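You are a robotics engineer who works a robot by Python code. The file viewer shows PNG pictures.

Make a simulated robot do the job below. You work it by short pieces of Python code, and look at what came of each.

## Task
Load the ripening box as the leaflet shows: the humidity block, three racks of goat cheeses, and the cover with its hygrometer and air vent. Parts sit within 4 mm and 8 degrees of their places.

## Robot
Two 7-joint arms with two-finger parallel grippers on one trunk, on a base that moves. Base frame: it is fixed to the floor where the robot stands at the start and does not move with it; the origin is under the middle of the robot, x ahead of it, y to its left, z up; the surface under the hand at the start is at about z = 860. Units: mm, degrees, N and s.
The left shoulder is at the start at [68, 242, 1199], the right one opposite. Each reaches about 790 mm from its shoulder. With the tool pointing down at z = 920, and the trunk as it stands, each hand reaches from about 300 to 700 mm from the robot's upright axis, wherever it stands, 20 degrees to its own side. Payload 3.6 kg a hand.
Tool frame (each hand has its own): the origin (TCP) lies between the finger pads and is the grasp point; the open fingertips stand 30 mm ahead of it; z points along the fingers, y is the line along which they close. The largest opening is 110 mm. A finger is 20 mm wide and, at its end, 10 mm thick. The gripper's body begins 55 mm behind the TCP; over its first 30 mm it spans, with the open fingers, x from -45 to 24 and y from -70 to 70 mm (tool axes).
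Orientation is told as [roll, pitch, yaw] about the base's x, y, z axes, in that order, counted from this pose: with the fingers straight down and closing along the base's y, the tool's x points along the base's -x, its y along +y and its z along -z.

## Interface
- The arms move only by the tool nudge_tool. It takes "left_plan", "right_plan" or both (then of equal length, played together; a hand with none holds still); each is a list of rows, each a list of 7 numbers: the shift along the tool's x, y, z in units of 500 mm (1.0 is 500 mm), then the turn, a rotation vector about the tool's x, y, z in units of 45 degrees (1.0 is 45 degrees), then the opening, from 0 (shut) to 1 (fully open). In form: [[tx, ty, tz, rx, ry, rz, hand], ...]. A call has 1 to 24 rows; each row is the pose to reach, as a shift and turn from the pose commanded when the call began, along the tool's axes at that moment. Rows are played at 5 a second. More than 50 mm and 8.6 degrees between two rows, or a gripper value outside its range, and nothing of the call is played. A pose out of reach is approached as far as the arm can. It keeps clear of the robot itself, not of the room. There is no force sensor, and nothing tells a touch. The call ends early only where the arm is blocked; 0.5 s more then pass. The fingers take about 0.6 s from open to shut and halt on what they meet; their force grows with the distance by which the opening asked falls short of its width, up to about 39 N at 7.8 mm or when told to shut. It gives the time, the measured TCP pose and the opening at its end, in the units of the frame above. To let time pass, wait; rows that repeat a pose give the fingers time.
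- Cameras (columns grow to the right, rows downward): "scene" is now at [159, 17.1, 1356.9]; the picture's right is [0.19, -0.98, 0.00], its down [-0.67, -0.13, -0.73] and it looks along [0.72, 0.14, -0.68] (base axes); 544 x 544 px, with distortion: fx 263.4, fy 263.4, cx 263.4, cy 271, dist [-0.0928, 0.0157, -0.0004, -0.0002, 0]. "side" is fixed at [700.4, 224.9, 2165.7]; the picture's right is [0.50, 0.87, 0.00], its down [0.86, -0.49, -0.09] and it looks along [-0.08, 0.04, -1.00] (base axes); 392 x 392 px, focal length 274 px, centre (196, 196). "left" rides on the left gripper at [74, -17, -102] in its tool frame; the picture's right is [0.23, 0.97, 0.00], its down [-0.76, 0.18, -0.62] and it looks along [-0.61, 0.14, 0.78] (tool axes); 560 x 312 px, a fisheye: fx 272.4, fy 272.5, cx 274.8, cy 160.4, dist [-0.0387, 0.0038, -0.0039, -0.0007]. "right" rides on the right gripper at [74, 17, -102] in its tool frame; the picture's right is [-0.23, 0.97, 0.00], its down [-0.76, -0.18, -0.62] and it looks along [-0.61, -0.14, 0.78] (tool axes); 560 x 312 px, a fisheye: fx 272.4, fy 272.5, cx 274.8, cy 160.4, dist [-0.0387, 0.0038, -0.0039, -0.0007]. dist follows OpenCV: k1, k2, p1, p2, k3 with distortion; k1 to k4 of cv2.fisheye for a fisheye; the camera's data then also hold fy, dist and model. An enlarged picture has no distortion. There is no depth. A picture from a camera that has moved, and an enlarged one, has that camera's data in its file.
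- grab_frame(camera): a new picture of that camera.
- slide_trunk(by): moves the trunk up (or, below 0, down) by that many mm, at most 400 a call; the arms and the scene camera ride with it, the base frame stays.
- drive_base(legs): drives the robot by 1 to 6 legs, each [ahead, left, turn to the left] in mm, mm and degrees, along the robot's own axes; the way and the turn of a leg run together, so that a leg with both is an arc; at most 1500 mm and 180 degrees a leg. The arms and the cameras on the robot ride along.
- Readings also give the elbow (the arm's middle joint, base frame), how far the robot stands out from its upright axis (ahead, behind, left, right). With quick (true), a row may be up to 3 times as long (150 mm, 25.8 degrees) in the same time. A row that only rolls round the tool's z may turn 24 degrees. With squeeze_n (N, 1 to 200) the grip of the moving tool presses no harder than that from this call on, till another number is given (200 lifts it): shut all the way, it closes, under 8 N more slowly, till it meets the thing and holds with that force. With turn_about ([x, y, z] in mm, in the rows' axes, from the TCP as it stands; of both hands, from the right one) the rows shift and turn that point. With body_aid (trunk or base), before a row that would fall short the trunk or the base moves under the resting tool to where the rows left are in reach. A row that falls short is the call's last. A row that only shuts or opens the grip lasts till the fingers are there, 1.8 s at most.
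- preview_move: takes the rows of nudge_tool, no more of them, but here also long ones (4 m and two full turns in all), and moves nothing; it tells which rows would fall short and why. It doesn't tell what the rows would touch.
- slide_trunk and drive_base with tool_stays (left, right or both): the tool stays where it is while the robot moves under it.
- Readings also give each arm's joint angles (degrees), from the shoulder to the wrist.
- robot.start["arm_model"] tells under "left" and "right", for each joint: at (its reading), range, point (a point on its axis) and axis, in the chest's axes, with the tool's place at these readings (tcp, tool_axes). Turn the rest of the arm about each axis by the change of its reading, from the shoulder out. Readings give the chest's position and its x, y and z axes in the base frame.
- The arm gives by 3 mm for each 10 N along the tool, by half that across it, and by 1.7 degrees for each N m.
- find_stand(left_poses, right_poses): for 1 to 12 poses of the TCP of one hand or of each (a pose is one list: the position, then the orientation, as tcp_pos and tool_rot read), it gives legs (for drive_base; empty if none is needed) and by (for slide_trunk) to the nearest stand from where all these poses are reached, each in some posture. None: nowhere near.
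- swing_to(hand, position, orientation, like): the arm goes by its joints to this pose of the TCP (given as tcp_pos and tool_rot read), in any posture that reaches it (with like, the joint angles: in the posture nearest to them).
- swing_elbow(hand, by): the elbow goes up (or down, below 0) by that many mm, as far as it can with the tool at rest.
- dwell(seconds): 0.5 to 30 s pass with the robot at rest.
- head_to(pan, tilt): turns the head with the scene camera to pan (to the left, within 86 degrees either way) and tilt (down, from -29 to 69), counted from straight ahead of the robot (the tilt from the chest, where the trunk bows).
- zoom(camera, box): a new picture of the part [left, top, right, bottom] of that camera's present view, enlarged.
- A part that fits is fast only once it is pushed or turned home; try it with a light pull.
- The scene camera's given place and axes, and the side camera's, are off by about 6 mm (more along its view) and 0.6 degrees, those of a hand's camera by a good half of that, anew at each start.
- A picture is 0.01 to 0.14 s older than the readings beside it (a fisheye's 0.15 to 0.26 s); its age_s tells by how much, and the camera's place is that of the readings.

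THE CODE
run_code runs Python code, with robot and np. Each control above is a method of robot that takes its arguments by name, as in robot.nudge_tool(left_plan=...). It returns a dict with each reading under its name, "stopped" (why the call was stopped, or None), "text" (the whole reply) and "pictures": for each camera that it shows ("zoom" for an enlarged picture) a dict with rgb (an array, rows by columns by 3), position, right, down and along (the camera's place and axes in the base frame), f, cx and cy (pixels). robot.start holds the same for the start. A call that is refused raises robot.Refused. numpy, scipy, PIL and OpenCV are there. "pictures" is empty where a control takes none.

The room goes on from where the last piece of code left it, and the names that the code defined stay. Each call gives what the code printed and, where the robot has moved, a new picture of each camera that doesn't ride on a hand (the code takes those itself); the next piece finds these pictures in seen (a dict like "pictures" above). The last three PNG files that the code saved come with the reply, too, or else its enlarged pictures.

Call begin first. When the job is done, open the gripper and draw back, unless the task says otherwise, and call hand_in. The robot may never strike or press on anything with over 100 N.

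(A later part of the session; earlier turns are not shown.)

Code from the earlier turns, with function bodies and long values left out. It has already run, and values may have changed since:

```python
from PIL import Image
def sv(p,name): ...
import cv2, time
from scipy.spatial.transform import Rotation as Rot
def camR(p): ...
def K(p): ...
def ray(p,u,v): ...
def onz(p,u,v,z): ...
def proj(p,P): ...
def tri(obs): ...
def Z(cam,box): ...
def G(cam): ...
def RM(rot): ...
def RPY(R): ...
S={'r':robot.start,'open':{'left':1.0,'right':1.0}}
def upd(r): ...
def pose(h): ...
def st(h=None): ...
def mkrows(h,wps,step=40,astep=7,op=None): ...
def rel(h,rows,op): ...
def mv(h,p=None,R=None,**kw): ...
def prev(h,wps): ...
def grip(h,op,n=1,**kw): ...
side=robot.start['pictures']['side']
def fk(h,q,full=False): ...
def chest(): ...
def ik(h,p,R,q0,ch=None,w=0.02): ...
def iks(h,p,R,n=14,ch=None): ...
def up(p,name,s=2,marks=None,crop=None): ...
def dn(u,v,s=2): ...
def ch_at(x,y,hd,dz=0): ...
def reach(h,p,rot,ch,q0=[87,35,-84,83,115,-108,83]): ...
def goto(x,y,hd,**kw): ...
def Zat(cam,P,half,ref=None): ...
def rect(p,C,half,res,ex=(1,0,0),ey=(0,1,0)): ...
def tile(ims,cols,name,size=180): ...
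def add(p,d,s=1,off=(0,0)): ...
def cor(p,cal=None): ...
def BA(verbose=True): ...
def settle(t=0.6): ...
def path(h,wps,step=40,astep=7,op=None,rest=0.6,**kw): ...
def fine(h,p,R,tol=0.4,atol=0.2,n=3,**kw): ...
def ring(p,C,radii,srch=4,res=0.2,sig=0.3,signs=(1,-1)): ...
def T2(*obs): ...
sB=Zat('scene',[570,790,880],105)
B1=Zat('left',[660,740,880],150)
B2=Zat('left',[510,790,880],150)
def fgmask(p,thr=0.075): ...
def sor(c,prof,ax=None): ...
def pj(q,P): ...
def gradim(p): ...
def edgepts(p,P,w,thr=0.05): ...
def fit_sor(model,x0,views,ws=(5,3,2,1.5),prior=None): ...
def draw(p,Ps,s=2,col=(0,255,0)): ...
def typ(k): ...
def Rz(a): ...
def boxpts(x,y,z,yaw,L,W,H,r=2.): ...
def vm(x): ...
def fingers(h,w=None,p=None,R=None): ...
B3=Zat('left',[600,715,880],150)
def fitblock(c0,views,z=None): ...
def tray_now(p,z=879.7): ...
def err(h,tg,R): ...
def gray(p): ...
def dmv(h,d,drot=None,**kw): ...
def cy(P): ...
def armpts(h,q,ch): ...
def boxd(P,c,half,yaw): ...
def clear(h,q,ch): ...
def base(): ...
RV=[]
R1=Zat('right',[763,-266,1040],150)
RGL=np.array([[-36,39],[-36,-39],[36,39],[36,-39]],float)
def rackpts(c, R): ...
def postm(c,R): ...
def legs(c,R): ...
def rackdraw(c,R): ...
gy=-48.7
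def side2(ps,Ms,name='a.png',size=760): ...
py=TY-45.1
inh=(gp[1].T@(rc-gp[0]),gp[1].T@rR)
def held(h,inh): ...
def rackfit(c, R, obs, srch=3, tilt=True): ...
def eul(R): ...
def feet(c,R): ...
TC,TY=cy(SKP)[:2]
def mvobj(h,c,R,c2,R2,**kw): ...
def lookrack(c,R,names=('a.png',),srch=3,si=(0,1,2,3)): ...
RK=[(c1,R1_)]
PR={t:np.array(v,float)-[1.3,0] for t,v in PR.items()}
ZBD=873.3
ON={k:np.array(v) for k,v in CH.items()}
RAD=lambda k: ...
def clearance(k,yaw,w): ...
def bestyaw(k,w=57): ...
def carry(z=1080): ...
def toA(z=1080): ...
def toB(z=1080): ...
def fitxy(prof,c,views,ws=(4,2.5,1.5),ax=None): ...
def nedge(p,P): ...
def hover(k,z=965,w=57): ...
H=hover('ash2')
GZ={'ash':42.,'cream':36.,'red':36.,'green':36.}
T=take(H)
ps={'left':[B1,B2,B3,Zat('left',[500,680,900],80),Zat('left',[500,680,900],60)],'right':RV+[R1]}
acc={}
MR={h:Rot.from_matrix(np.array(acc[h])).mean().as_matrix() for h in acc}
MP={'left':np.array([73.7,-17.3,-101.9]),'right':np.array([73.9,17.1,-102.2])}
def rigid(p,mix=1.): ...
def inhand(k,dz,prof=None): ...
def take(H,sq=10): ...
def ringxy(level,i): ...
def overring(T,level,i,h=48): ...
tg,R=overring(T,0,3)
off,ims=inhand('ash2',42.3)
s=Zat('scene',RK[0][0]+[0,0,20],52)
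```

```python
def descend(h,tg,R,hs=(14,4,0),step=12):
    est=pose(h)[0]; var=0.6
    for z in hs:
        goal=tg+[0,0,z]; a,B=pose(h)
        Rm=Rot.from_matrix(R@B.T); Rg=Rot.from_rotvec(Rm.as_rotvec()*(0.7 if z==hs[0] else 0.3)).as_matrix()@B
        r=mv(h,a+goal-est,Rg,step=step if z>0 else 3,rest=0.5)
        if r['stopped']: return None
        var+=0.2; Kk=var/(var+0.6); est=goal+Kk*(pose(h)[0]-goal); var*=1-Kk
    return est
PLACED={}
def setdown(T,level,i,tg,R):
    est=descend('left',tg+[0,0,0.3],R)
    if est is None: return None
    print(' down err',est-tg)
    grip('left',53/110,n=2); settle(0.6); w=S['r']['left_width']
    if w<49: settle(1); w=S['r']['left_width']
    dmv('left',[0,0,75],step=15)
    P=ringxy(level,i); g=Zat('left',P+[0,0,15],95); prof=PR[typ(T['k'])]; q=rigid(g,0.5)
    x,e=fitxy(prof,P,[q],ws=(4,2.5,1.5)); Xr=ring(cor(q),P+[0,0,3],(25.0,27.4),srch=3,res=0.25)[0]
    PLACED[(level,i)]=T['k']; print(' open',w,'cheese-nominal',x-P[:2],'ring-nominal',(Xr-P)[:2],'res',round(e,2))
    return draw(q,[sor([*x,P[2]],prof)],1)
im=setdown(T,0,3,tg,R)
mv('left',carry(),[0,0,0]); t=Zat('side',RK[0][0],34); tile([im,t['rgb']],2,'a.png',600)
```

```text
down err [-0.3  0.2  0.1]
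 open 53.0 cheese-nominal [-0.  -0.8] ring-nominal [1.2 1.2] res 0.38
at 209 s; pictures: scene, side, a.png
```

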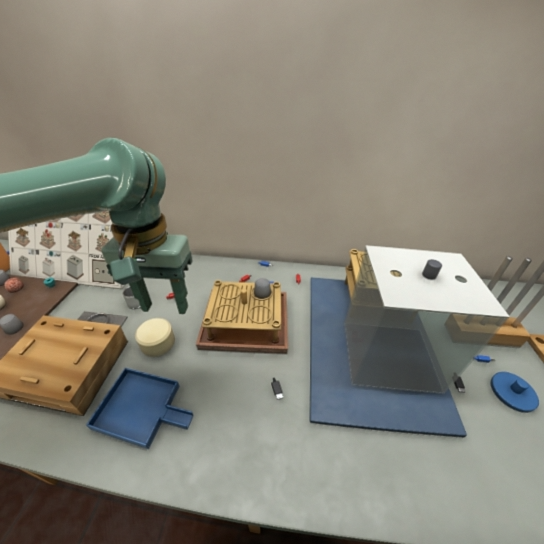

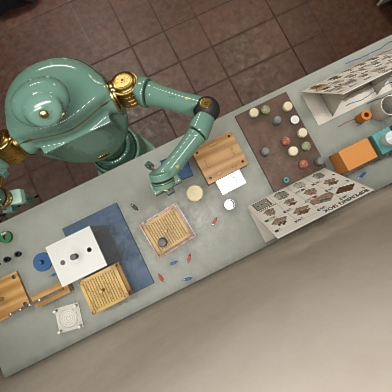

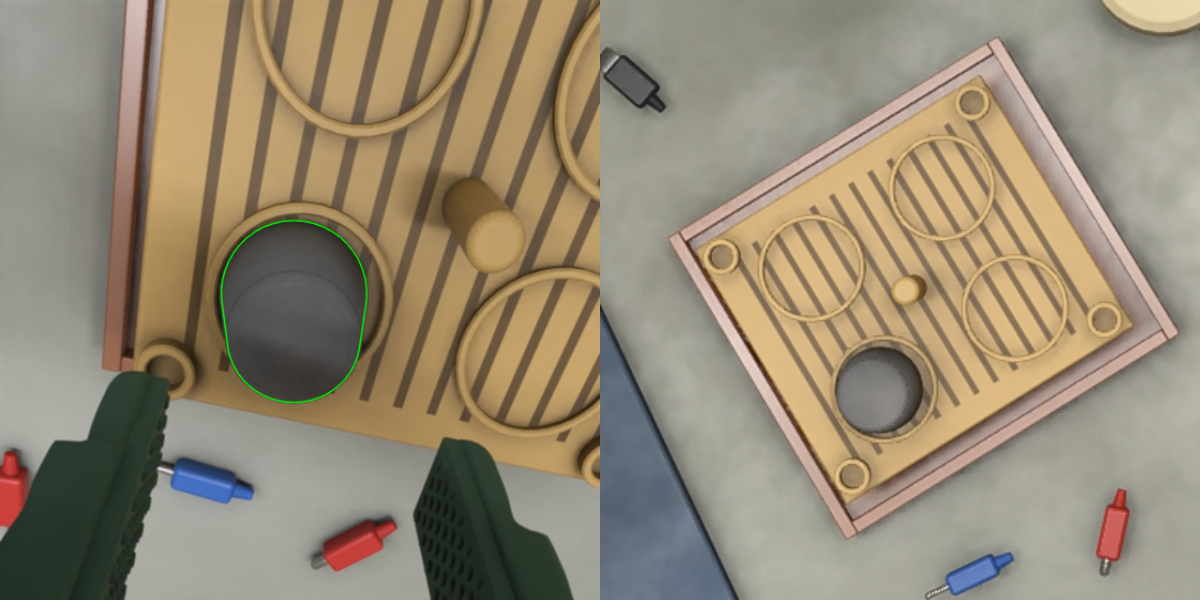

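```python
def aim(T,level,i):
    a,B=pose('left'); P=ringxy(level,i); prof=PR[typ(T['k'])]
    g=rigid(Zat('left',(P+a-[0,0,25])/2,105)); q=cor(g)
    c=a+B@T['off']; x,e=fitxy(prof,c,[g],ws=(2.,1.2)); off=B.T@(np.r_[x,c[2]]-a)
    Xr,_,vis=ring(q,P+[0,0,3],(25.0,27.4),srch=4,res=0.25)
    print(' aim: ring-nominal',(Xr-P)[:2],'off',off,'was',T['off'],'w',S['r']['left_width'])
    ok=np.linalg.norm((Xr-P)[:2])<3.5 and np.linalg.norm(off-T['off'])<1.5 and abs(S['r']['left_width']-T['w'])<1.2
    nom=(TC+Rz(TY)@[*RGL[i],0]-P)*[.5,.5,0]
    tg=np.r_[Xr[:2],P[2]]+nom-B@((off+T['off'])/2)
    return tg,bool(ok),draw(g,[sor([*x,c[2]],prof),sor(Xr,[(0,27.4),(.01,27.4)])],1)
def setdown(T,level,i,tg):
    a,B=pose('left')
    r=path('left',[(np.r_[tg[:2],a[2]-6],B),(tg+[0,0,10],B)],step=12,rest=0.5)
    if r['stopped']: return None
    zerr=(pose('left')[0][2]-(tg[2]+10))*0.5
    r=dmv('left',[0,0,-9.7-zerr],step=3.5,rest=0.5)
    if r['stopped']: return None
    print(' down err',pose('left')[0]-tg)
    grip('left',53/110,n=2); settle(0.6); w=S['r']['left_width']
    if w<49: settle(1); w=S['r']['left_width']
    dmv('left',[0,0,75],step=15)
    PLACED[(level,i)]=T['k']
    return check1(level,i)
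def check1(level,i):
    P=ringxy(level,i); g=Zat('left',P+[0,0,15],95); prof=PR[typ(PLACED[(level,i)])]; q=rigid(g,0.5)
    x,e=fitxy(prof,P,[q],ws=(3,2,1.2)); Xr=ring(cor(q),P+[0,0,3],(25.0,27.4),srch=3,res=0.25)[0]
    print(' placed: cheese-ring',x-Xr[:2],'ring-nominal',(Xr-P)[:2],'res',round(e,2))
    return draw(q,[sor([*x,P[2]],prof)],1)
def fetch(k,z=1080):
    toA(z); H=hover(k)
    if H is None: return None,[]
    if not H['ok']: print('NOT OK at hover'); return None,[H['im']]
    T=take(H)
    if T is None: return None,[H['im']]
    return T,[H['im']]+T['ims'][:1]
def bring(T,level,i,z=1080):
    toB(z)
    if overring(T,level,i,h=50) is None: return []
    tg,ok,im=aim(T,level,i)
    if not ok: print('NOT OK at aim'); return [im]
    im2=setdown(T,level,i,tg)
    return [im]+([im2] if im2 is not None else [])
def cycle(k,level,i,z=1080):
    global T
    T,ims=fetch(k,z)
    if T and T['ok']: ims+=bring(T,level,i,z)
    if ims: tile(ims,4,'a.png',380)
    return len(ims)==4
print(prev('left',[([600,200,1080],[0,0,0])]))
toA(); H=hover('ash4'); st('left')
s=Zat('scene',[750,860,950],60); tile([H['im'],s['rgb']],2,'a.png',600)
```

```text
every row is in reach
left hand would fall short: row 6, 7, 8 (row 6: the arm is stretched; short by 12.0 mm and 1.0 degrees; the last pose is in reach with the trunk moved by -50.0 mm; with body_aid the robot looks for a place from which the rows are in reach)
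left [544.9, 616.1, 1079.8] [-0.1, 0.1, -0.1] w 53.0 j [111.7, 49.3, -93.1, 113.0, 138.8, -114.1, 104.4] el [409.9, 869.2, 1247.5]
 base [91.6, 427.3, -3.1] chest [141.7, 424.0, 1197.4] trunk [-311.0, 452.0] t 214.2 stopped None
Traceback (most recent call last):
  File "code55", line 52, in <module>
    s=Zat('scene',[750,860,950],60); tile([H['im'],s['rgb']],2,'a.png',600)
                                           ~^^^^^^
TypeError: 'NoneType' object is not subscriptable
at 214 s; pictures: scene, side, 406_zoom.png
```

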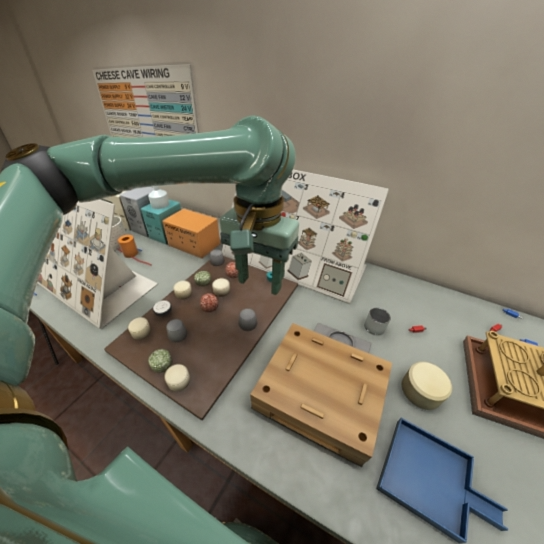

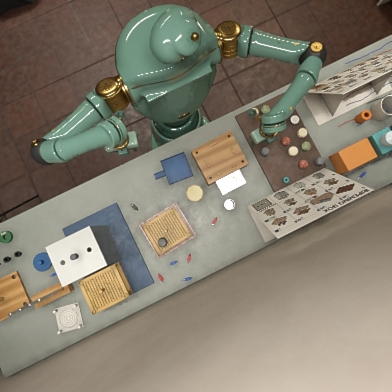

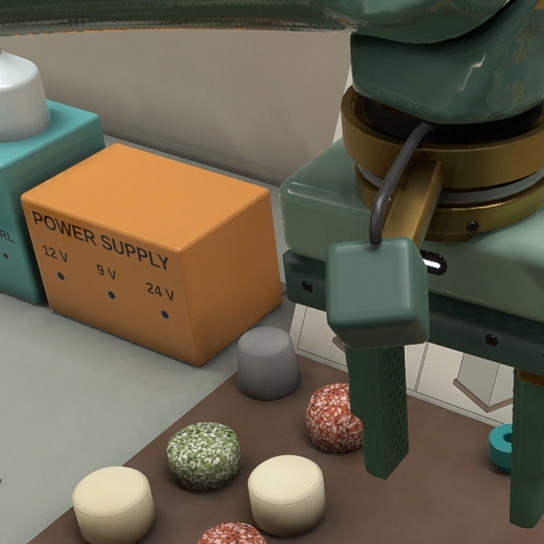

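```python
print('psu',onz(cor(sB),*dn(558,285),864), tri([(cor(sB),*dn(553,163)),(cor(side),*dn(1008,461,3))]))
def leafpts():
    P=[]
    for (b0,t0,b1,t1) in [([408,973,876],[555,966,1131],[430,1390,876],[578,1385,1131]),([768,462,876],[909,454,1126],[793,877,876],[935,870,1126])]:
        for a in np.linspace(0,1,30):
            P.append(np.linspace(np.array(b0)*(1-a)+np.array(b1)*a,np.array(t0)*(1-a)+np.array(t1)*a,22))
    return np.vstack(P)
LP=leafpts()
def armclear(p,rot,ch,q0=[87,50,-84,83,115,-108,83]):
    q,e=ik('left',p,rot,q0,ch); s,el,w=armpts('left',q,ch); P=np.vstack([np.linspace(s,el,12),np.linspace(el,w,15)])
    return round(float(e),1),int(np.linalg.norm(P[:,None]-LP[None],axis=2).min()),el.astype(int).tolist(),int(q[3])
for st_ in [(100,470,-12),(95,430,-3),(95,330,-3)]:
    ch=ch_at(*st_); ch=(ch[0]-Rz(st_[2])@[4.2,0,0],ch[1]); print(st_)
    for k in ON:
        if st_[1]==470 and k not in('ash4','red2','vent'): continue
        print('  ',k,armclear([*ON[k],910],[0,0,bestyaw(k)],ch),armclear([*ON[k],1030],[0,0,bestyaw(k)],ch))
```

```text
psu [759.3 933.8 864. ] (array([754.4, 920.6, 962.1]), [5.5, 5.5])
(100, 470, -12)
   ash4 (0.0, 100, [464, 865, 1114], 47) (0.0, 109, [466, 881, 1184], 52)
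   red2 (0.0, 107, [453, 882, 1120], 68) (0.0, 122, [457, 893, 1191], 71)
   vent (0.0, 136, [493, 814, 1115], 62) (0.0, 162, [500, 825, 1191], 66)
(95, 430, -3)
   ash1 (0.0, 164, [258, 966, 1156], 120) (0.0, 197, [255, 970, 1195], 123)
   ash3 (0.0, 161, [394, 882, 1130], 102) (0.0, 189, [398, 887, 1212], 105)
   ash4 (11.4, 158, [468, 768, 1147], 11) (5.9, 178, [471, 770, 1208], 11)
   cream1 (0.0, 232, [258, 966, 1150], 143) (11.7, 261, [263, 968, 1208], 143)
   cream2 (0.0, 120, [209, 977, 1224], 118) (0.0, 165, [182, 970, 1278], 121)
   cream3 (0.0, 82, [317, 940, 1136], 87) (0.0, 118, [318, 946, 1194], 90)
   cream4 (0.0, 129, [383, 891, 1127], 79) (0.0, 150, [386, 900, 1200], 82)
   red1 (0.0, 134, [342, 925, 1134], 97) (0.0, 161, [344, 931, 1201], 100)
   red2 (0.0, 159, [439, 814, 1112], 46) (0.0, 161, [442, 831, 1184], 51)
   green1 (0.0, 214, [219, 977, 1184], 136) (0.0, 254, [204, 957, 1313], 140)
   green2 (0.0, 95, [375, 897, 1122], 69) (0.0, 120, [377, 907, 1193], 72)
   hygro (0.0, 94, [255, 968, 1158], 104) (0.0, 134, [251, 971, 1193], 107)
   vent (0.0, 136, [468, 743, 1113], 40) (0.0, 195, [474, 761, 1183], 45)
(95, 330, -3)
   ash1 (0.0, 178, [220, 877, 1186], 109) (0.1, 205, [208, 873, 1259], 112)
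   ash3 (0.0, 223, [344, 824, 1134], 99) (0.0, 242, [346, 830, 1202], 102)
   ash4 (40.2, 179, [450, 710, 1148], 11) (34.6, 197, [453, 711, 1208], 11)
   cream1 (0.0, 277, [206, 874, 1251], 135) (0.0, 309, [159, 861, 1305], 138)
   cream2 (0.0, 120, [190, 879, 1228], 102) (0.0, 165, [163, 874, 1262], 104)
   cream3 (0.0, 103, [308, 843, 1130], 70) (0.0, 131, [307, 851, 1190], 73)
   cream4 (0.0, 173, [362, 807, 1123], 68) (0.0, 187, [364, 818, 1192], 71)
   red1 (0.0, 170, [310, 843, 1137], 86) (0.0, 189, [311, 850, 1194], 89)
   red2 (1.3, 164, [460, 688, 1144], 12) (0.0, 222, [450, 718, 1186], 27)
   green1 (0.0, 220, [188, 874, 1258], 125) (0.0, 254, [143, 865, 1290], 128)
   green2 (0.0, 136, [376, 793, 1115], 49) (0.0, 151, [375, 808, 1185], 53)
   hygro (0.0, 96, [238, 872, 1162], 88) (0.0, 134, [233, 875, 1195], 91)
   vent (0.0, 136, [462, 666, 1119], 30) (0.0, 195, [463, 690, 1182], 37)
at 214 s; pictures: none, as the robot has not moved
```

```python
def stand(k): return (100,470,-12) if k in('ash4','red2','vent') else (90,350,-3)
def toA(z=1080,k=None):
    if np.linalg.norm(pose('left')[0]-carry(z))>8: mv('left',carry(z),[0,0,0],rest=0)
    goto(*stand(k)); upd(robot.head_to(pan=35,tilt=38)); settle()
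def fetch(k,z=1080):
    toA(z,k); H=hover(k)
    if H is None: return None,[]
    if not H['ok']: print('NOT OK at hover'); return None,[H['im']]
    T=take(H)
    if T is None: return None,[H['im']]
    return T,[H['im']]+T['ims'][:1]
def toB(z=1080):
    a=pose('left')[0]; b=base(); c=carry(z)
    path('left',[([a[0],a[1],max(1020,a[2])],None),(c,[0,0,b[2]+3])],rest=0)
    if b[2]<-6: upd(robot.drive_base(legs=[[0,0,float(-3-b[2])]]))
    goto(72,0,-3); upd(robot.head_to(pan=8,tilt=38)); settle()
toA(k='ash4'); H=hover('ash4'); st('left')
s=Zat('scene',[750,860,950],60); tile([H['im'],s['rgb']],2,'a.png',600)
```

```text
ash4 yaw -15.0 seen [753.6 866.1] shift [ 0.5 -0.9] res 0.5 edges 33
left [752.8, 868.3, 964.2] [-0.1, 0.0, -14.9] w 57.1 j [88.7, 55.5, -80.9, 52.8, 119.0, -106.6, 28.0] el [461.5, 886.3, 1166.3]
 base [98.9, 469.8, -12.0] chest [148.2, 457.8, 1197.7] trunk [-311.0, 452.0] t 220.7 stopped None
at 221 s; pictures: scene, side, a.png
```

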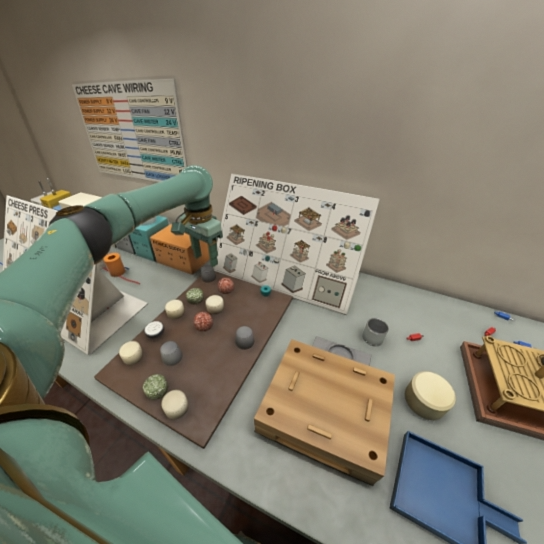

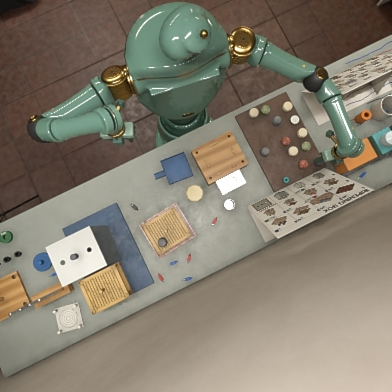

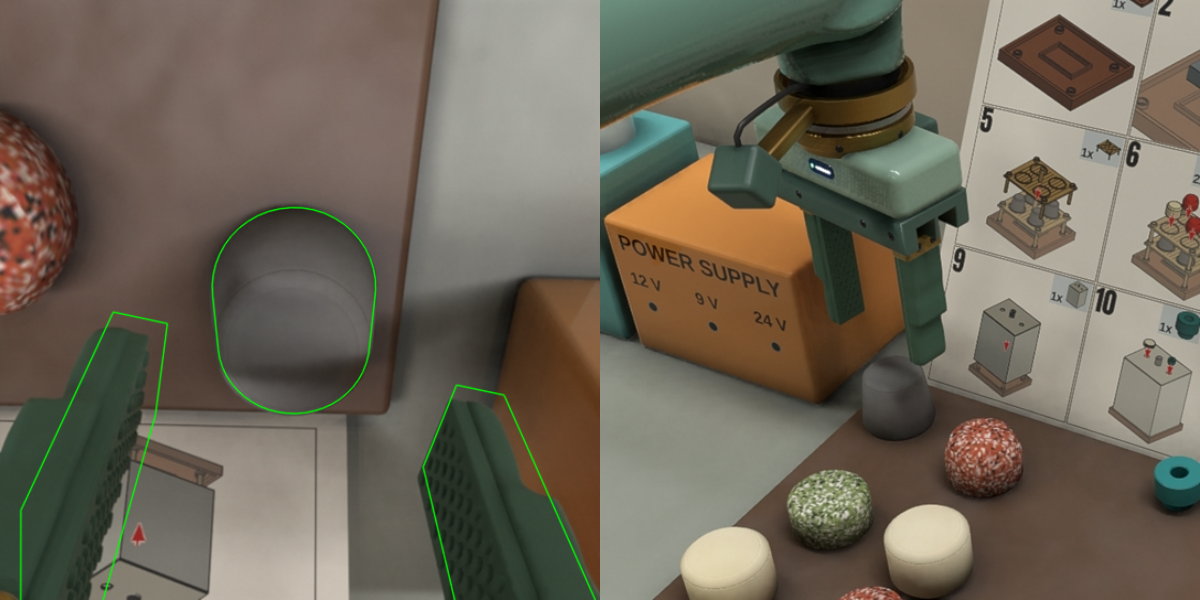

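```python
T=take(H); ims=T['ims'][:1]
if T['ok']: ims+=bring(T,0,2)
tile(ims,4,'a.png',380); st('left')
```

```text
at [753.9 865.7 915.6] open 57.1 held 39.6
 offset in tool [ 2.2  0.7 42.2] res 0.32 edges 34
 aim: ring-nominal [1.  1.2] off [ 2.2  0.5 42.2] was [ 2.2  0.7 42.2] w 39.6
 down err [-0.4 -0.4 -1.2]
 placed: cheese-ring [-0.  -0.7] ring-nominal [0.5 1.5] res 0.34
left [713.7, 121.3, 1048.1] [0.0, 0.0, 1.6] w 53.6 j [100.9, 14.0, -86.8, 48.5, 128.6, -116.6, 78.3] el [469.8, 273.0, 1212.4]
 base [72.8, 10.4, -3.0] chest [125.2, 3.4, 1197.1] trunk [-311.0, 452.0] t 246.4 stopped None
at 246 s; pictures: scene, side, a.png
```

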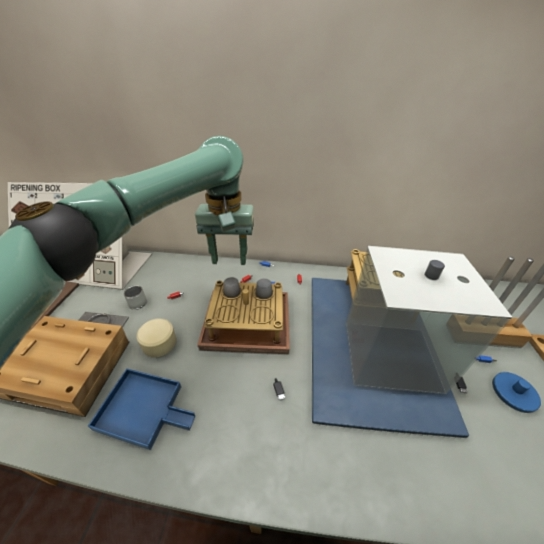

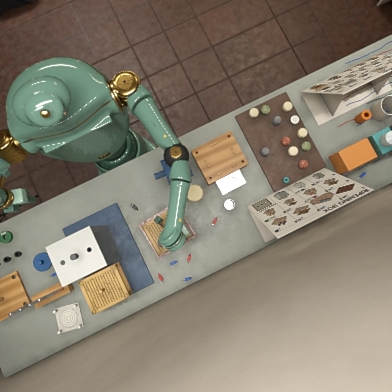

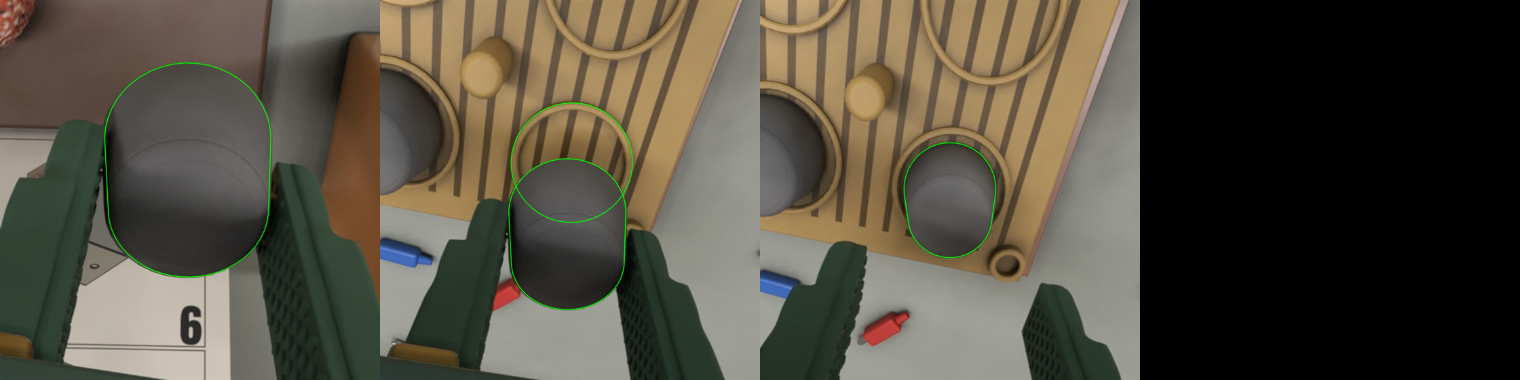

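```python
def recentre(level,i):
    P=ringxy(level,i); k=PLACED[(level,i)]; prof=PR[typ(k)]; dz=GZ[typ(k)]
    mv('left',P+[0,0,dz+60],[0,0,TY],op=55/110); settle(0.5)
    a,B=pose('left'); g=rigid(Zat('left',P+[0,0,15],95))
    x,e=fitxy(prof,P,[g],ws=(3,2,1.2)); Xr=ring(cor(g),P+[0,0,3],(25.0,27.4),srch=4,res=0.25)[0]
    d=Xr[:2]-x; print('cheese-ring',-d)
    if np.linalg.norm(d)<1.3 or np.linalg.norm(d)>5: return
    mv('left',np.r_[x-[0,0.6],P[2]+dz],B,step=12)
    grip('left',0.,squeeze_n=10); settle(0.5); print(S['r']['left_width'])
    a,B=pose('left'); d=np.r_[d,0]
    path('left',[(a+[0,0,2.5],B),(a+[0,0,2.5]+d,B),(a+d+[0,0,0.2],B)],step=2)
    grip('left',53/110,n=2); settle(0.8); dmv('left',[0,0,75],step=15)
    return check1(level,i)
im=recentre(0,3)
if im is not None: sv(im,'a.png')
```

```text
cheese-ring [-1.8 -3. ]
39.9
 placed: cheese-ring [ 0.6 -0.3] ring-nominal [ 0.2 -0.8] res 0.33
at 259 s; pictures: scene, side, a.png
```

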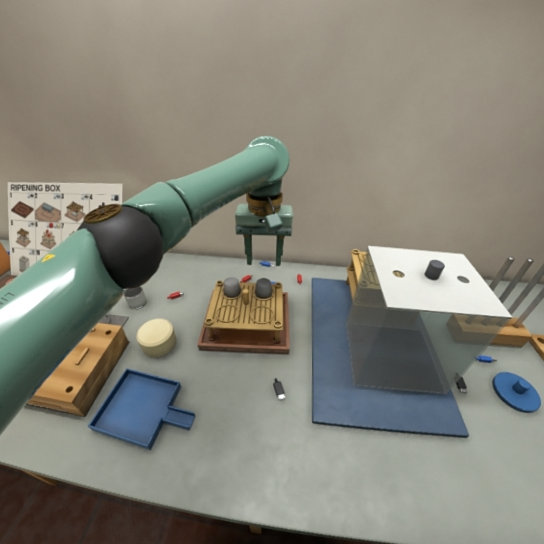

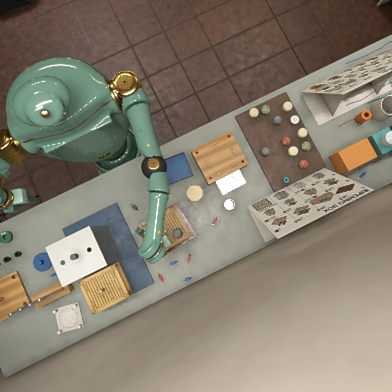

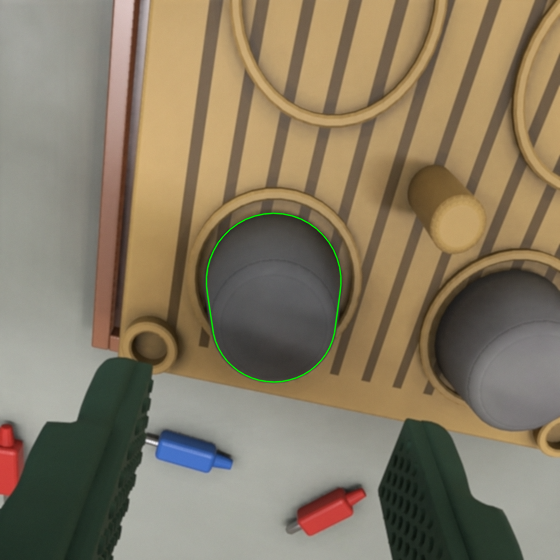

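```python
print(cycle('ash3',0,1)); st('left')
```

```text
ash3 yaw -5.0 seen [584.8 667.5] shift [-0.4  0.6] res 0.56 edges 30
 at [586.1 668.5 915.3] open 56.7 held 40.3
 offset in tool [ 2.   0.5 42. ] res 0.26 edges 36
 aim: ring-nominal [0.  1.2] off [ 2.1  0.5 42. ] was [ 2.   0.5 42. ] w 40.3
 down err [0.4 1.8 1.4]
 placed: cheese-ring [-0.2  0.6] ring-nominal [1.  0.8] res 0.24
True
left [645.1, 40.8, 1048.7] [-0.1, -0.2, 1.8] w 52.8 j [103.3, 13.4, -90.7, 67.5, 131.5, -112.9, 96.2] el [463.7, 267.2, 1223.9]
 base [70.1, 3.7, -3.0] chest [122.5, 0.3, 1199.3] trunk [-311.0, 452.0] t 289.1 stopped None
at 289 s; pictures: scene, side, a.png
```

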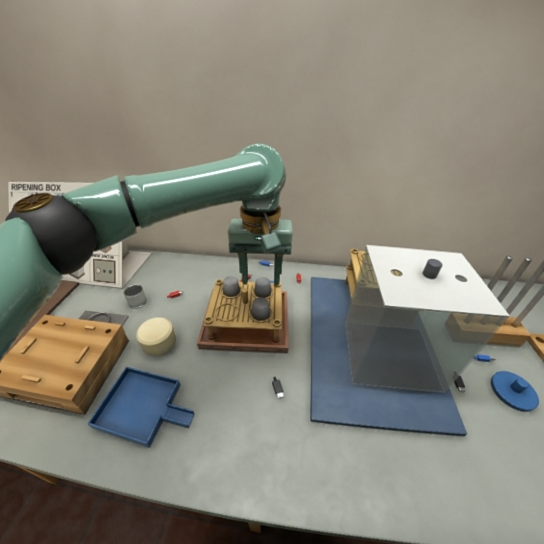

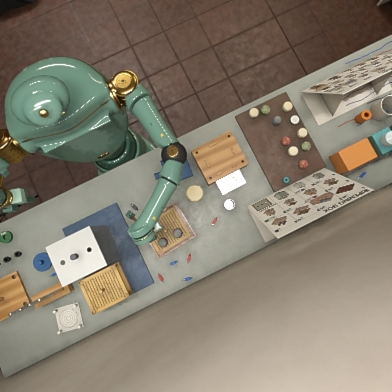

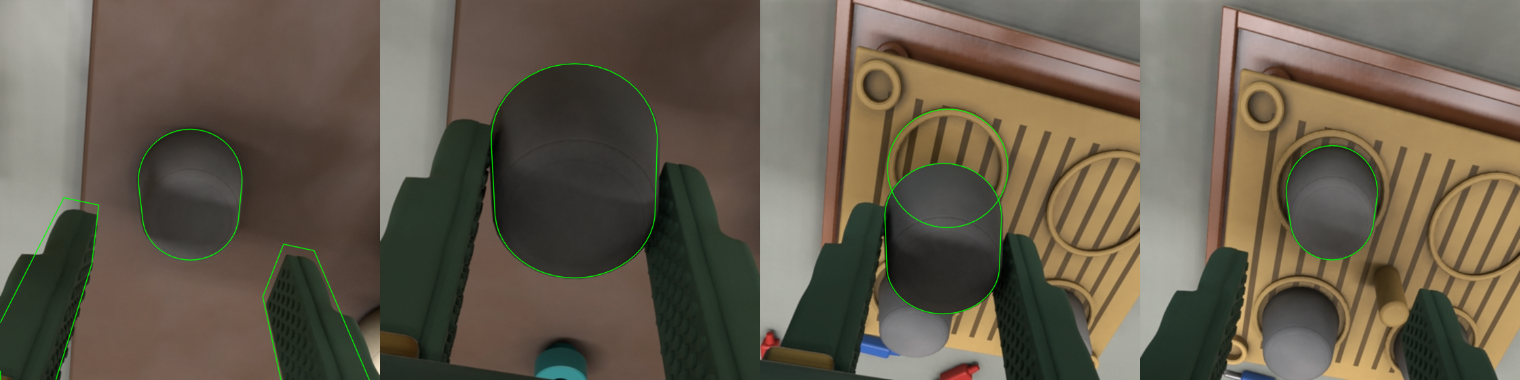

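```python
def audit(level,name='b.png'):
    c,R=RK[level]; s=Zat('scene',c+[0,0,-10],56); t=Zat('side',c,36)
    c1,R1_,e=rackfit(c,R,[(s,[0,1],[]),(t,[0,1,2,3],[])]); print('rack',c1,eul(R1_),e)
    Ms=[]
    for i in range(4):
        if (level,i) in PLACED:
            P=c+R@[*RGL[i],0]; prof=PR[typ(PLACED[(level,i)])]; x,e=fitxy(prof,P,[t],ws=(3,2,1.2)); Ms.append(sor([*x,P[2]],prof))
            print(i,PLACED[(level,i)],'vs ring',x-(c1+R1_@[*RGL[i],0])[:2],'vs tray',x-(TC+Rz(TY)@[*RGL[i],0])[:2],round(e,2))
    Image.fromarray(np.hstack([cv2.resize(s['rgb'],(700,700),interpolation=cv2.INTER_CUBIC),cv2.resize(draw(t,Ms),(700,700),interpolation=cv2.INTER_AREA)])).save(name)
ok=cycle('ash1',0,0); print(ok)
if ok:
    mv('left',[480,340,1120],[0,0,0]); audit(0)
```

```text
ash1 yaw -5.0 seen [483.6 795.3] shift [-1.1  0.2] res 0.48 edges 33
 at [483.1 793.8 913.4] open 56.7 held 39.7
 offset in tool [-0.4  0.6 41.1] res 0.25 edges 33
 aim: ring-nominal [1.  1.2] off [-0.3  0.6 41.1] was [-0.4  0.6 41.1] w 39.7
 down err [-0.3  0.2 -1. ]
 placed: cheese-ring [ 1.  -0.5] ring-nominal [0.5 0.2] res 0.37
True
rack [677.8  79.7 930. ] [ 0.1 -0.1  1.7] 0.51
0 ash1 vs ring [1.6 0.2] vs tray [1.1 0.1] 0.21
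1 ash3 vs ring [0.6 1.2] vs tray [0.  1.1] 0.24
2 ash4 vs ring [0.2 0.2] vs tray [-0.3  0. ] 0.28
3 ash2 vs ring [1. 0.] vs tray [ 0.4 -0.1] 0.36
at 322 s; pictures: scene, side, a.png, b.png
```

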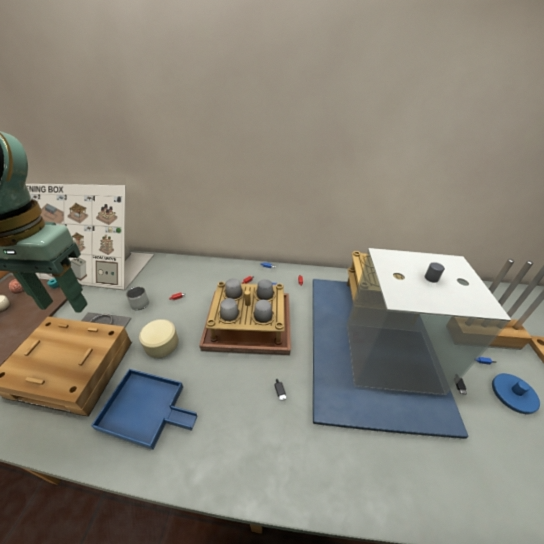

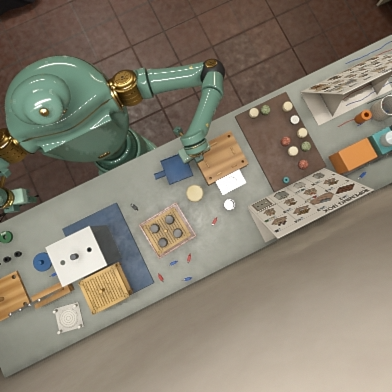

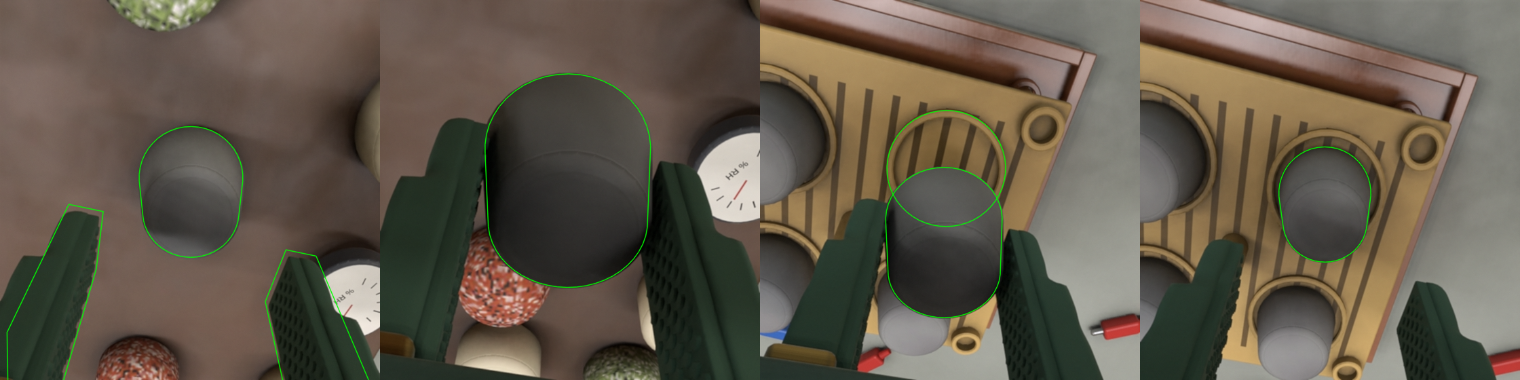

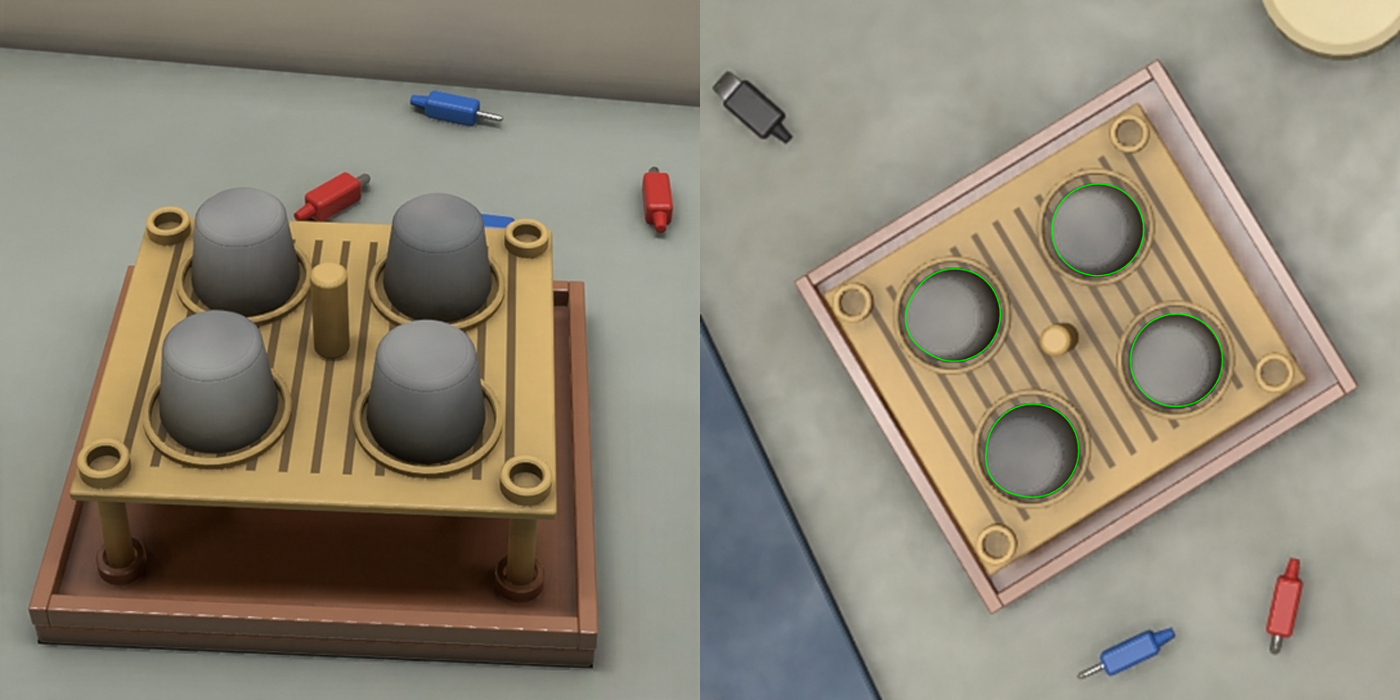

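```python
def toC():
    upd(robot.slide_trunk(by=1300-S['r']['chest position'][2])); goto(92,-4,15); settle()
t=Zat('side',[763,-266,985],34)
rc,rR,e=rackfit(np.array([763,-265,982.6]),Rz(-3.7),[(t,[0,2,3],[0,1,2,3])],srch=5,tilt=False); print(rc,eul(rR),e)
toC(); st('right')
wp=[([600,-220,1260],[0,0,-30]),([*rc[:2],1180],[0,0,gy]),([*rc[:2],1075],[0,0,gy])]
print(prev('right',wp)); path('right',wp,op=0.3,step=30); st('right')
upd(robot.head_to(pan=-35,tilt=35)); settle()
g=rigid(Zat('right',rc+[0,0,10],140),0.5); s=Zat('scene',rc+[-40,0,130],90)
rc2,rR2,e=rackfit(rc,rR,[(g,[0,1,2],[0,1,2])],srch=4,tilt=False); print(rc2,eul(rR2),e)
side2([g,s],rackdraw(rc2,rR2)[:9])
```

```text
[ 762.1 -266.5  983.3] [-0.  -0.  -3.7] 0.22
right [424.8, -200.2, 1274.9] [-0.2, 0.2, 0.5] w 33.6 j [113.7, 69.8, -71.5, 135.1, -112.9, 142.4, -148.9] el [388.9, -464.1, 1349.6]
 base [96.4, 1.5, 15.2] chest [115.5, 5.9, 1298.1] trunk [-412.0, 351.0] t 326.6 stopped None
every row is in reach
right [762.7, -266.0, 1074.4] [0.0, -0.2, -48.6] w 33.6 j [85.5, 43.3, -79.3, 50.4, -133.2, 109.4, -144.9] el [484.4, -345.3, 1266.6]
 base [96.4, 1.5, 15.2] chest [114.5, 5.7, 1298.6] trunk [-412.0, 351.0] t 331.9 stopped None
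[ 762.6 -268.   983.8] [-0.  -0.  -3.7] 0.51
at 334 s; pictures: scene, side, a.png
```

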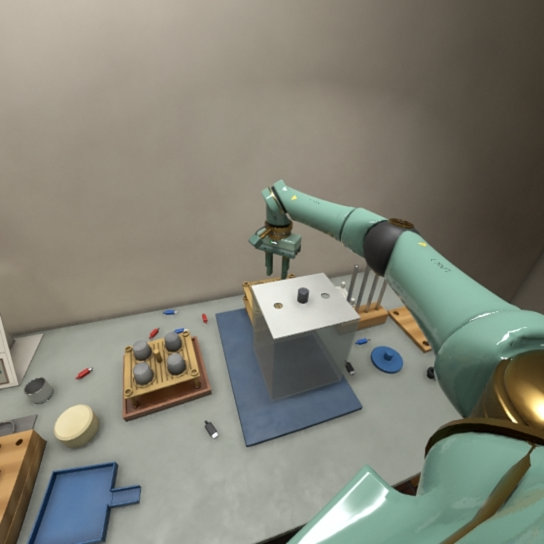

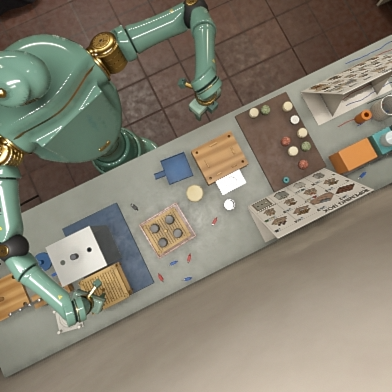

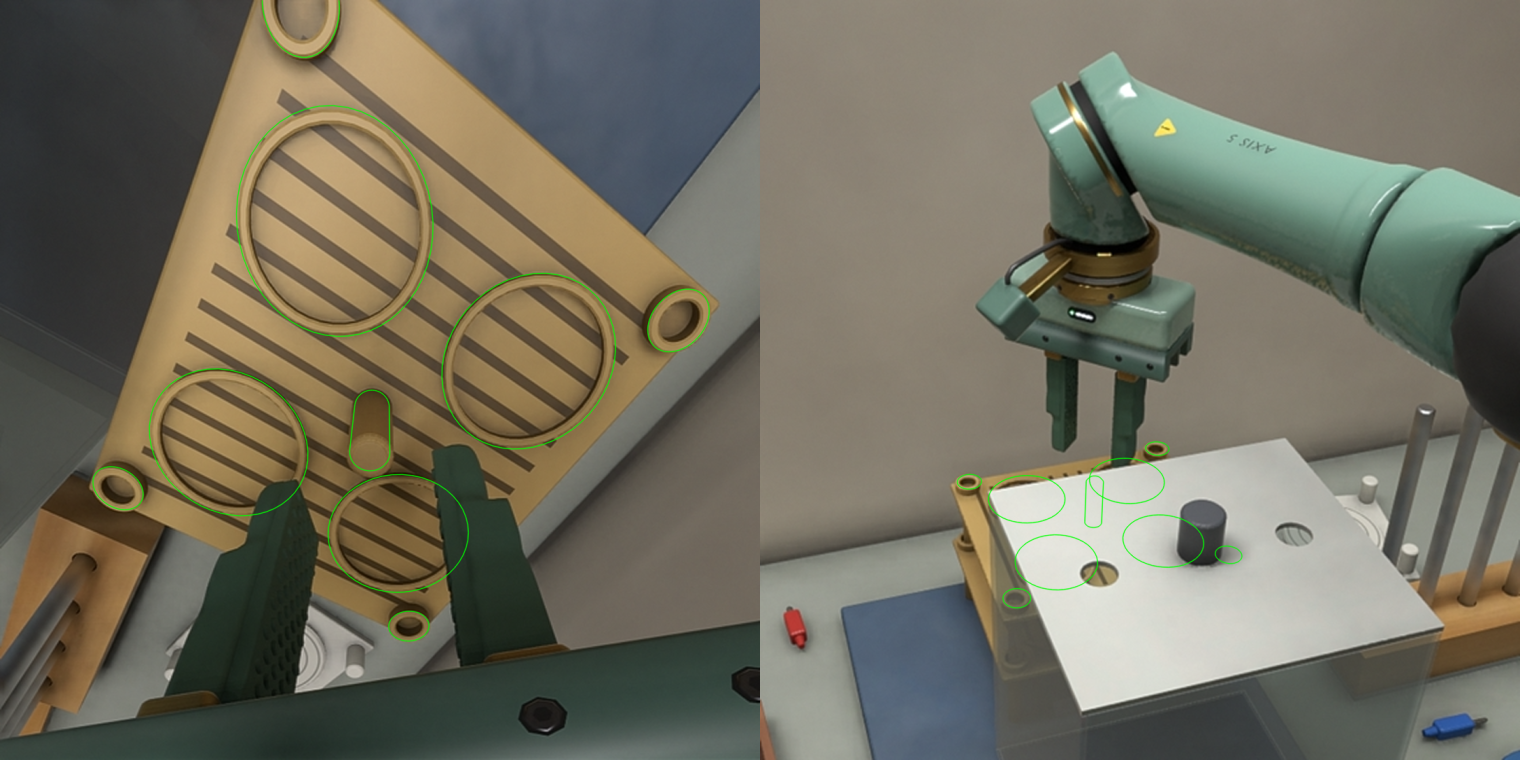

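```python
r=upd(robot.swing_elbow(hand='right',by=40)); settle(); st('right')
rc=np.array([762.4,-267.2,982.8]); rR=Rz(-3.7)
mv('right',[*rc[:2],1045],[0,0,gy],step=12)
g=rigid(Zat('right',rc+[0,0,10],140)); rc2,rR2,e=rackfit(rc,rR,[(g,[1,2],[0,1,2])],srch=4,tilt=False); print(rc2,eul(rR2),e)
if np.linalg.norm(rc2[:2]-rc[:2])<3:
    r=mv('right',[*(rc2[:2]*0.7+rc[:2]*0.3),rc[2]+36],[0,0,gy],step=8); st('right')
    s0=Zat('scene',rc+[-60,0,150],90)
    grip('right',0.0,squeeze_n=30); settle(); gp=pose('right'); print(S['r']['right_width'])
    dmv('right',[0.5,0,20],step=5); st('right')
    g=Z('right',[130,0,430,200]); g['cam']='right'
    side2([g,s0],[])
```

```text
right [762.7, -266.0, 1074.4] [0.0, -0.2, -48.6] w 33.6 j [95.8, 42.9, -103.9, 50.1, -110.6, 97.7, -139.6] el [486.3, -340.4, 1303.7]
 base [96.4, 1.5, 15.2] chest [114.0, 6.7, 1301.1] trunk [-412.0, 351.0] t 335.7 stopped None
[ 763.4 -267.6  984.2] [-0.   0.  -3.5] 0.36
right [760.8, -267.7, 1020.7] [0.4, 0.0, -49.1] w 33.6 j [88.9, 41.7, -102.0, 46.9, -108.8, 90.8, -138.0] el [488.0, -336.5, 1275.1]
 base [96.4, 1.5, 15.2] chest [114.0, 6.8, 1301.1] trunk [-412.0, 351.0] t 339.3 stopped None
13.4
right [762.9, -267.0, 1038.5] [0.2, 0.1, -49.1] w 13.4 j [91.4, 42.1, -102.8, 48.1, -109.3, 93.3, -138.5] el [483.7, -337.4, 1283.0]
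 base [96.4, 1.5, 15.2] chest [114.1, 6.7, 1301.1] trunk [-412.0, 351.0] t 343.4 stopped None
at 343 s; pictures: scene, side, a.png
```

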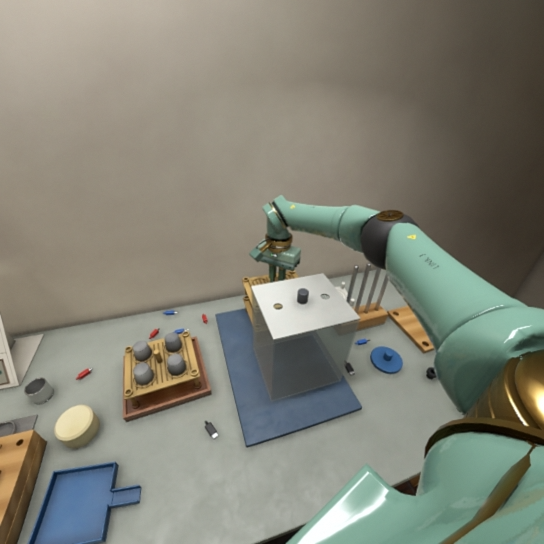

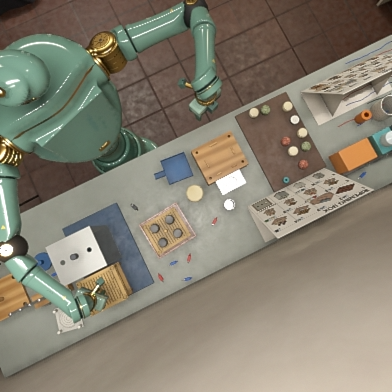

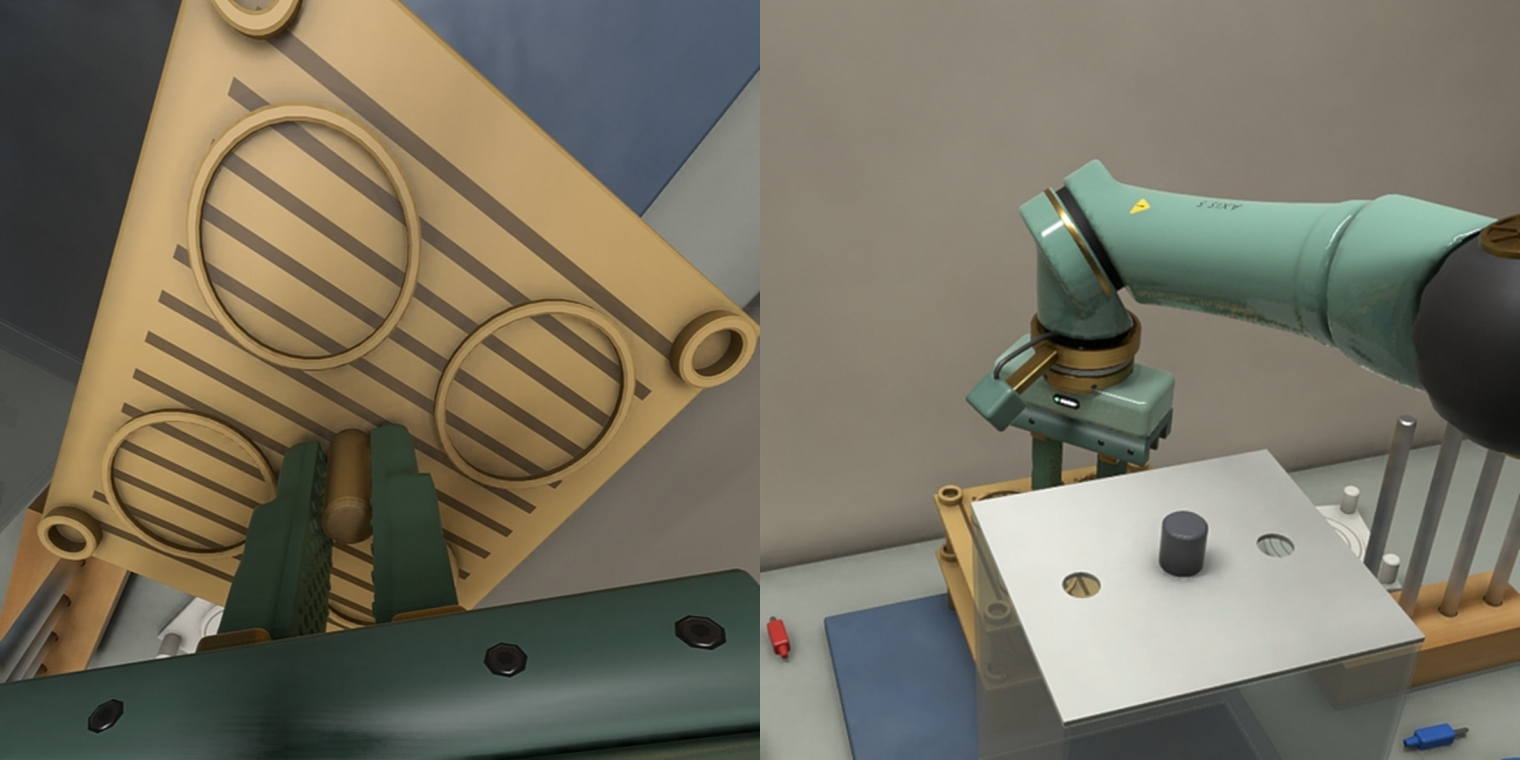

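```python
def rack_over(level,h=15):
    c0,R0_=RK[level-1]; z=c0[2]+5.1+56+h
    a=pose('right')[0]
    wp=[([767,-267,a[2]+40],[0,0,gy]),([767,-267,1205],[0,0,gy]),([700,0,1205],[0,0,py]),([*TC[:2],1185],[0,0,py]),([*TC[:2],z+36],[0,0,py])]
    t=prev('right',wp)
    if 'every row' not in t: print(t); return
    path('right',wp[:2],step=20); path('right',wp[2:4],step=30); path('right',wp[4:],step=15); st('right')
    upd(robot.head_to(pan=-8,tilt=42)); settle()
    c,R=held('right',inh); return lookrack(c,R,srch=4)
def socks(level):
    c0,R0_=RK[level]; return rackpts(c0,R0_)[0]
c1,R1_,s,t=rack_over(1); SP=socks(0); print(feet(c1,R1_)-SP)
print([ring(cor(s),SP[i],(6.4,9.0),srch=3)[0]-SP[i] for i in (0,1)])
Image.fromarray(draw(s,rackdraw(c1,R1_)[:4]+legs(c1,R1_)[:2])).save('a.png')
```

```text
right [678.3, 80.1, 1042.1] [0.2, 0.0, -43.4] w 13.4 j [91.5, 5.9, -101.9, 48.5, -112.2, 95.0, -107.9] el [498.5, -145.8, 1281.5]
 base [96.4, 1.5, 15.2] chest [114.1, 7.0, 1301.1] trunk [-412.0, 351.0] t 353.1 stopped None
rack [ 677.3   79.4 1007.9] [-0.2 -0.   2.1] 0.48
[[-0.8 -1.4 16.6]
 [-0.  -1.4 17.1]
 [-0.8 -0.7 16.9]
 [-0.  -0.7 17.5]]
[array([0.6, 0. , 0. ]), array([0.4, 0.4, 0. ])]
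at 355 s; pictures: scene, side, a.png
```

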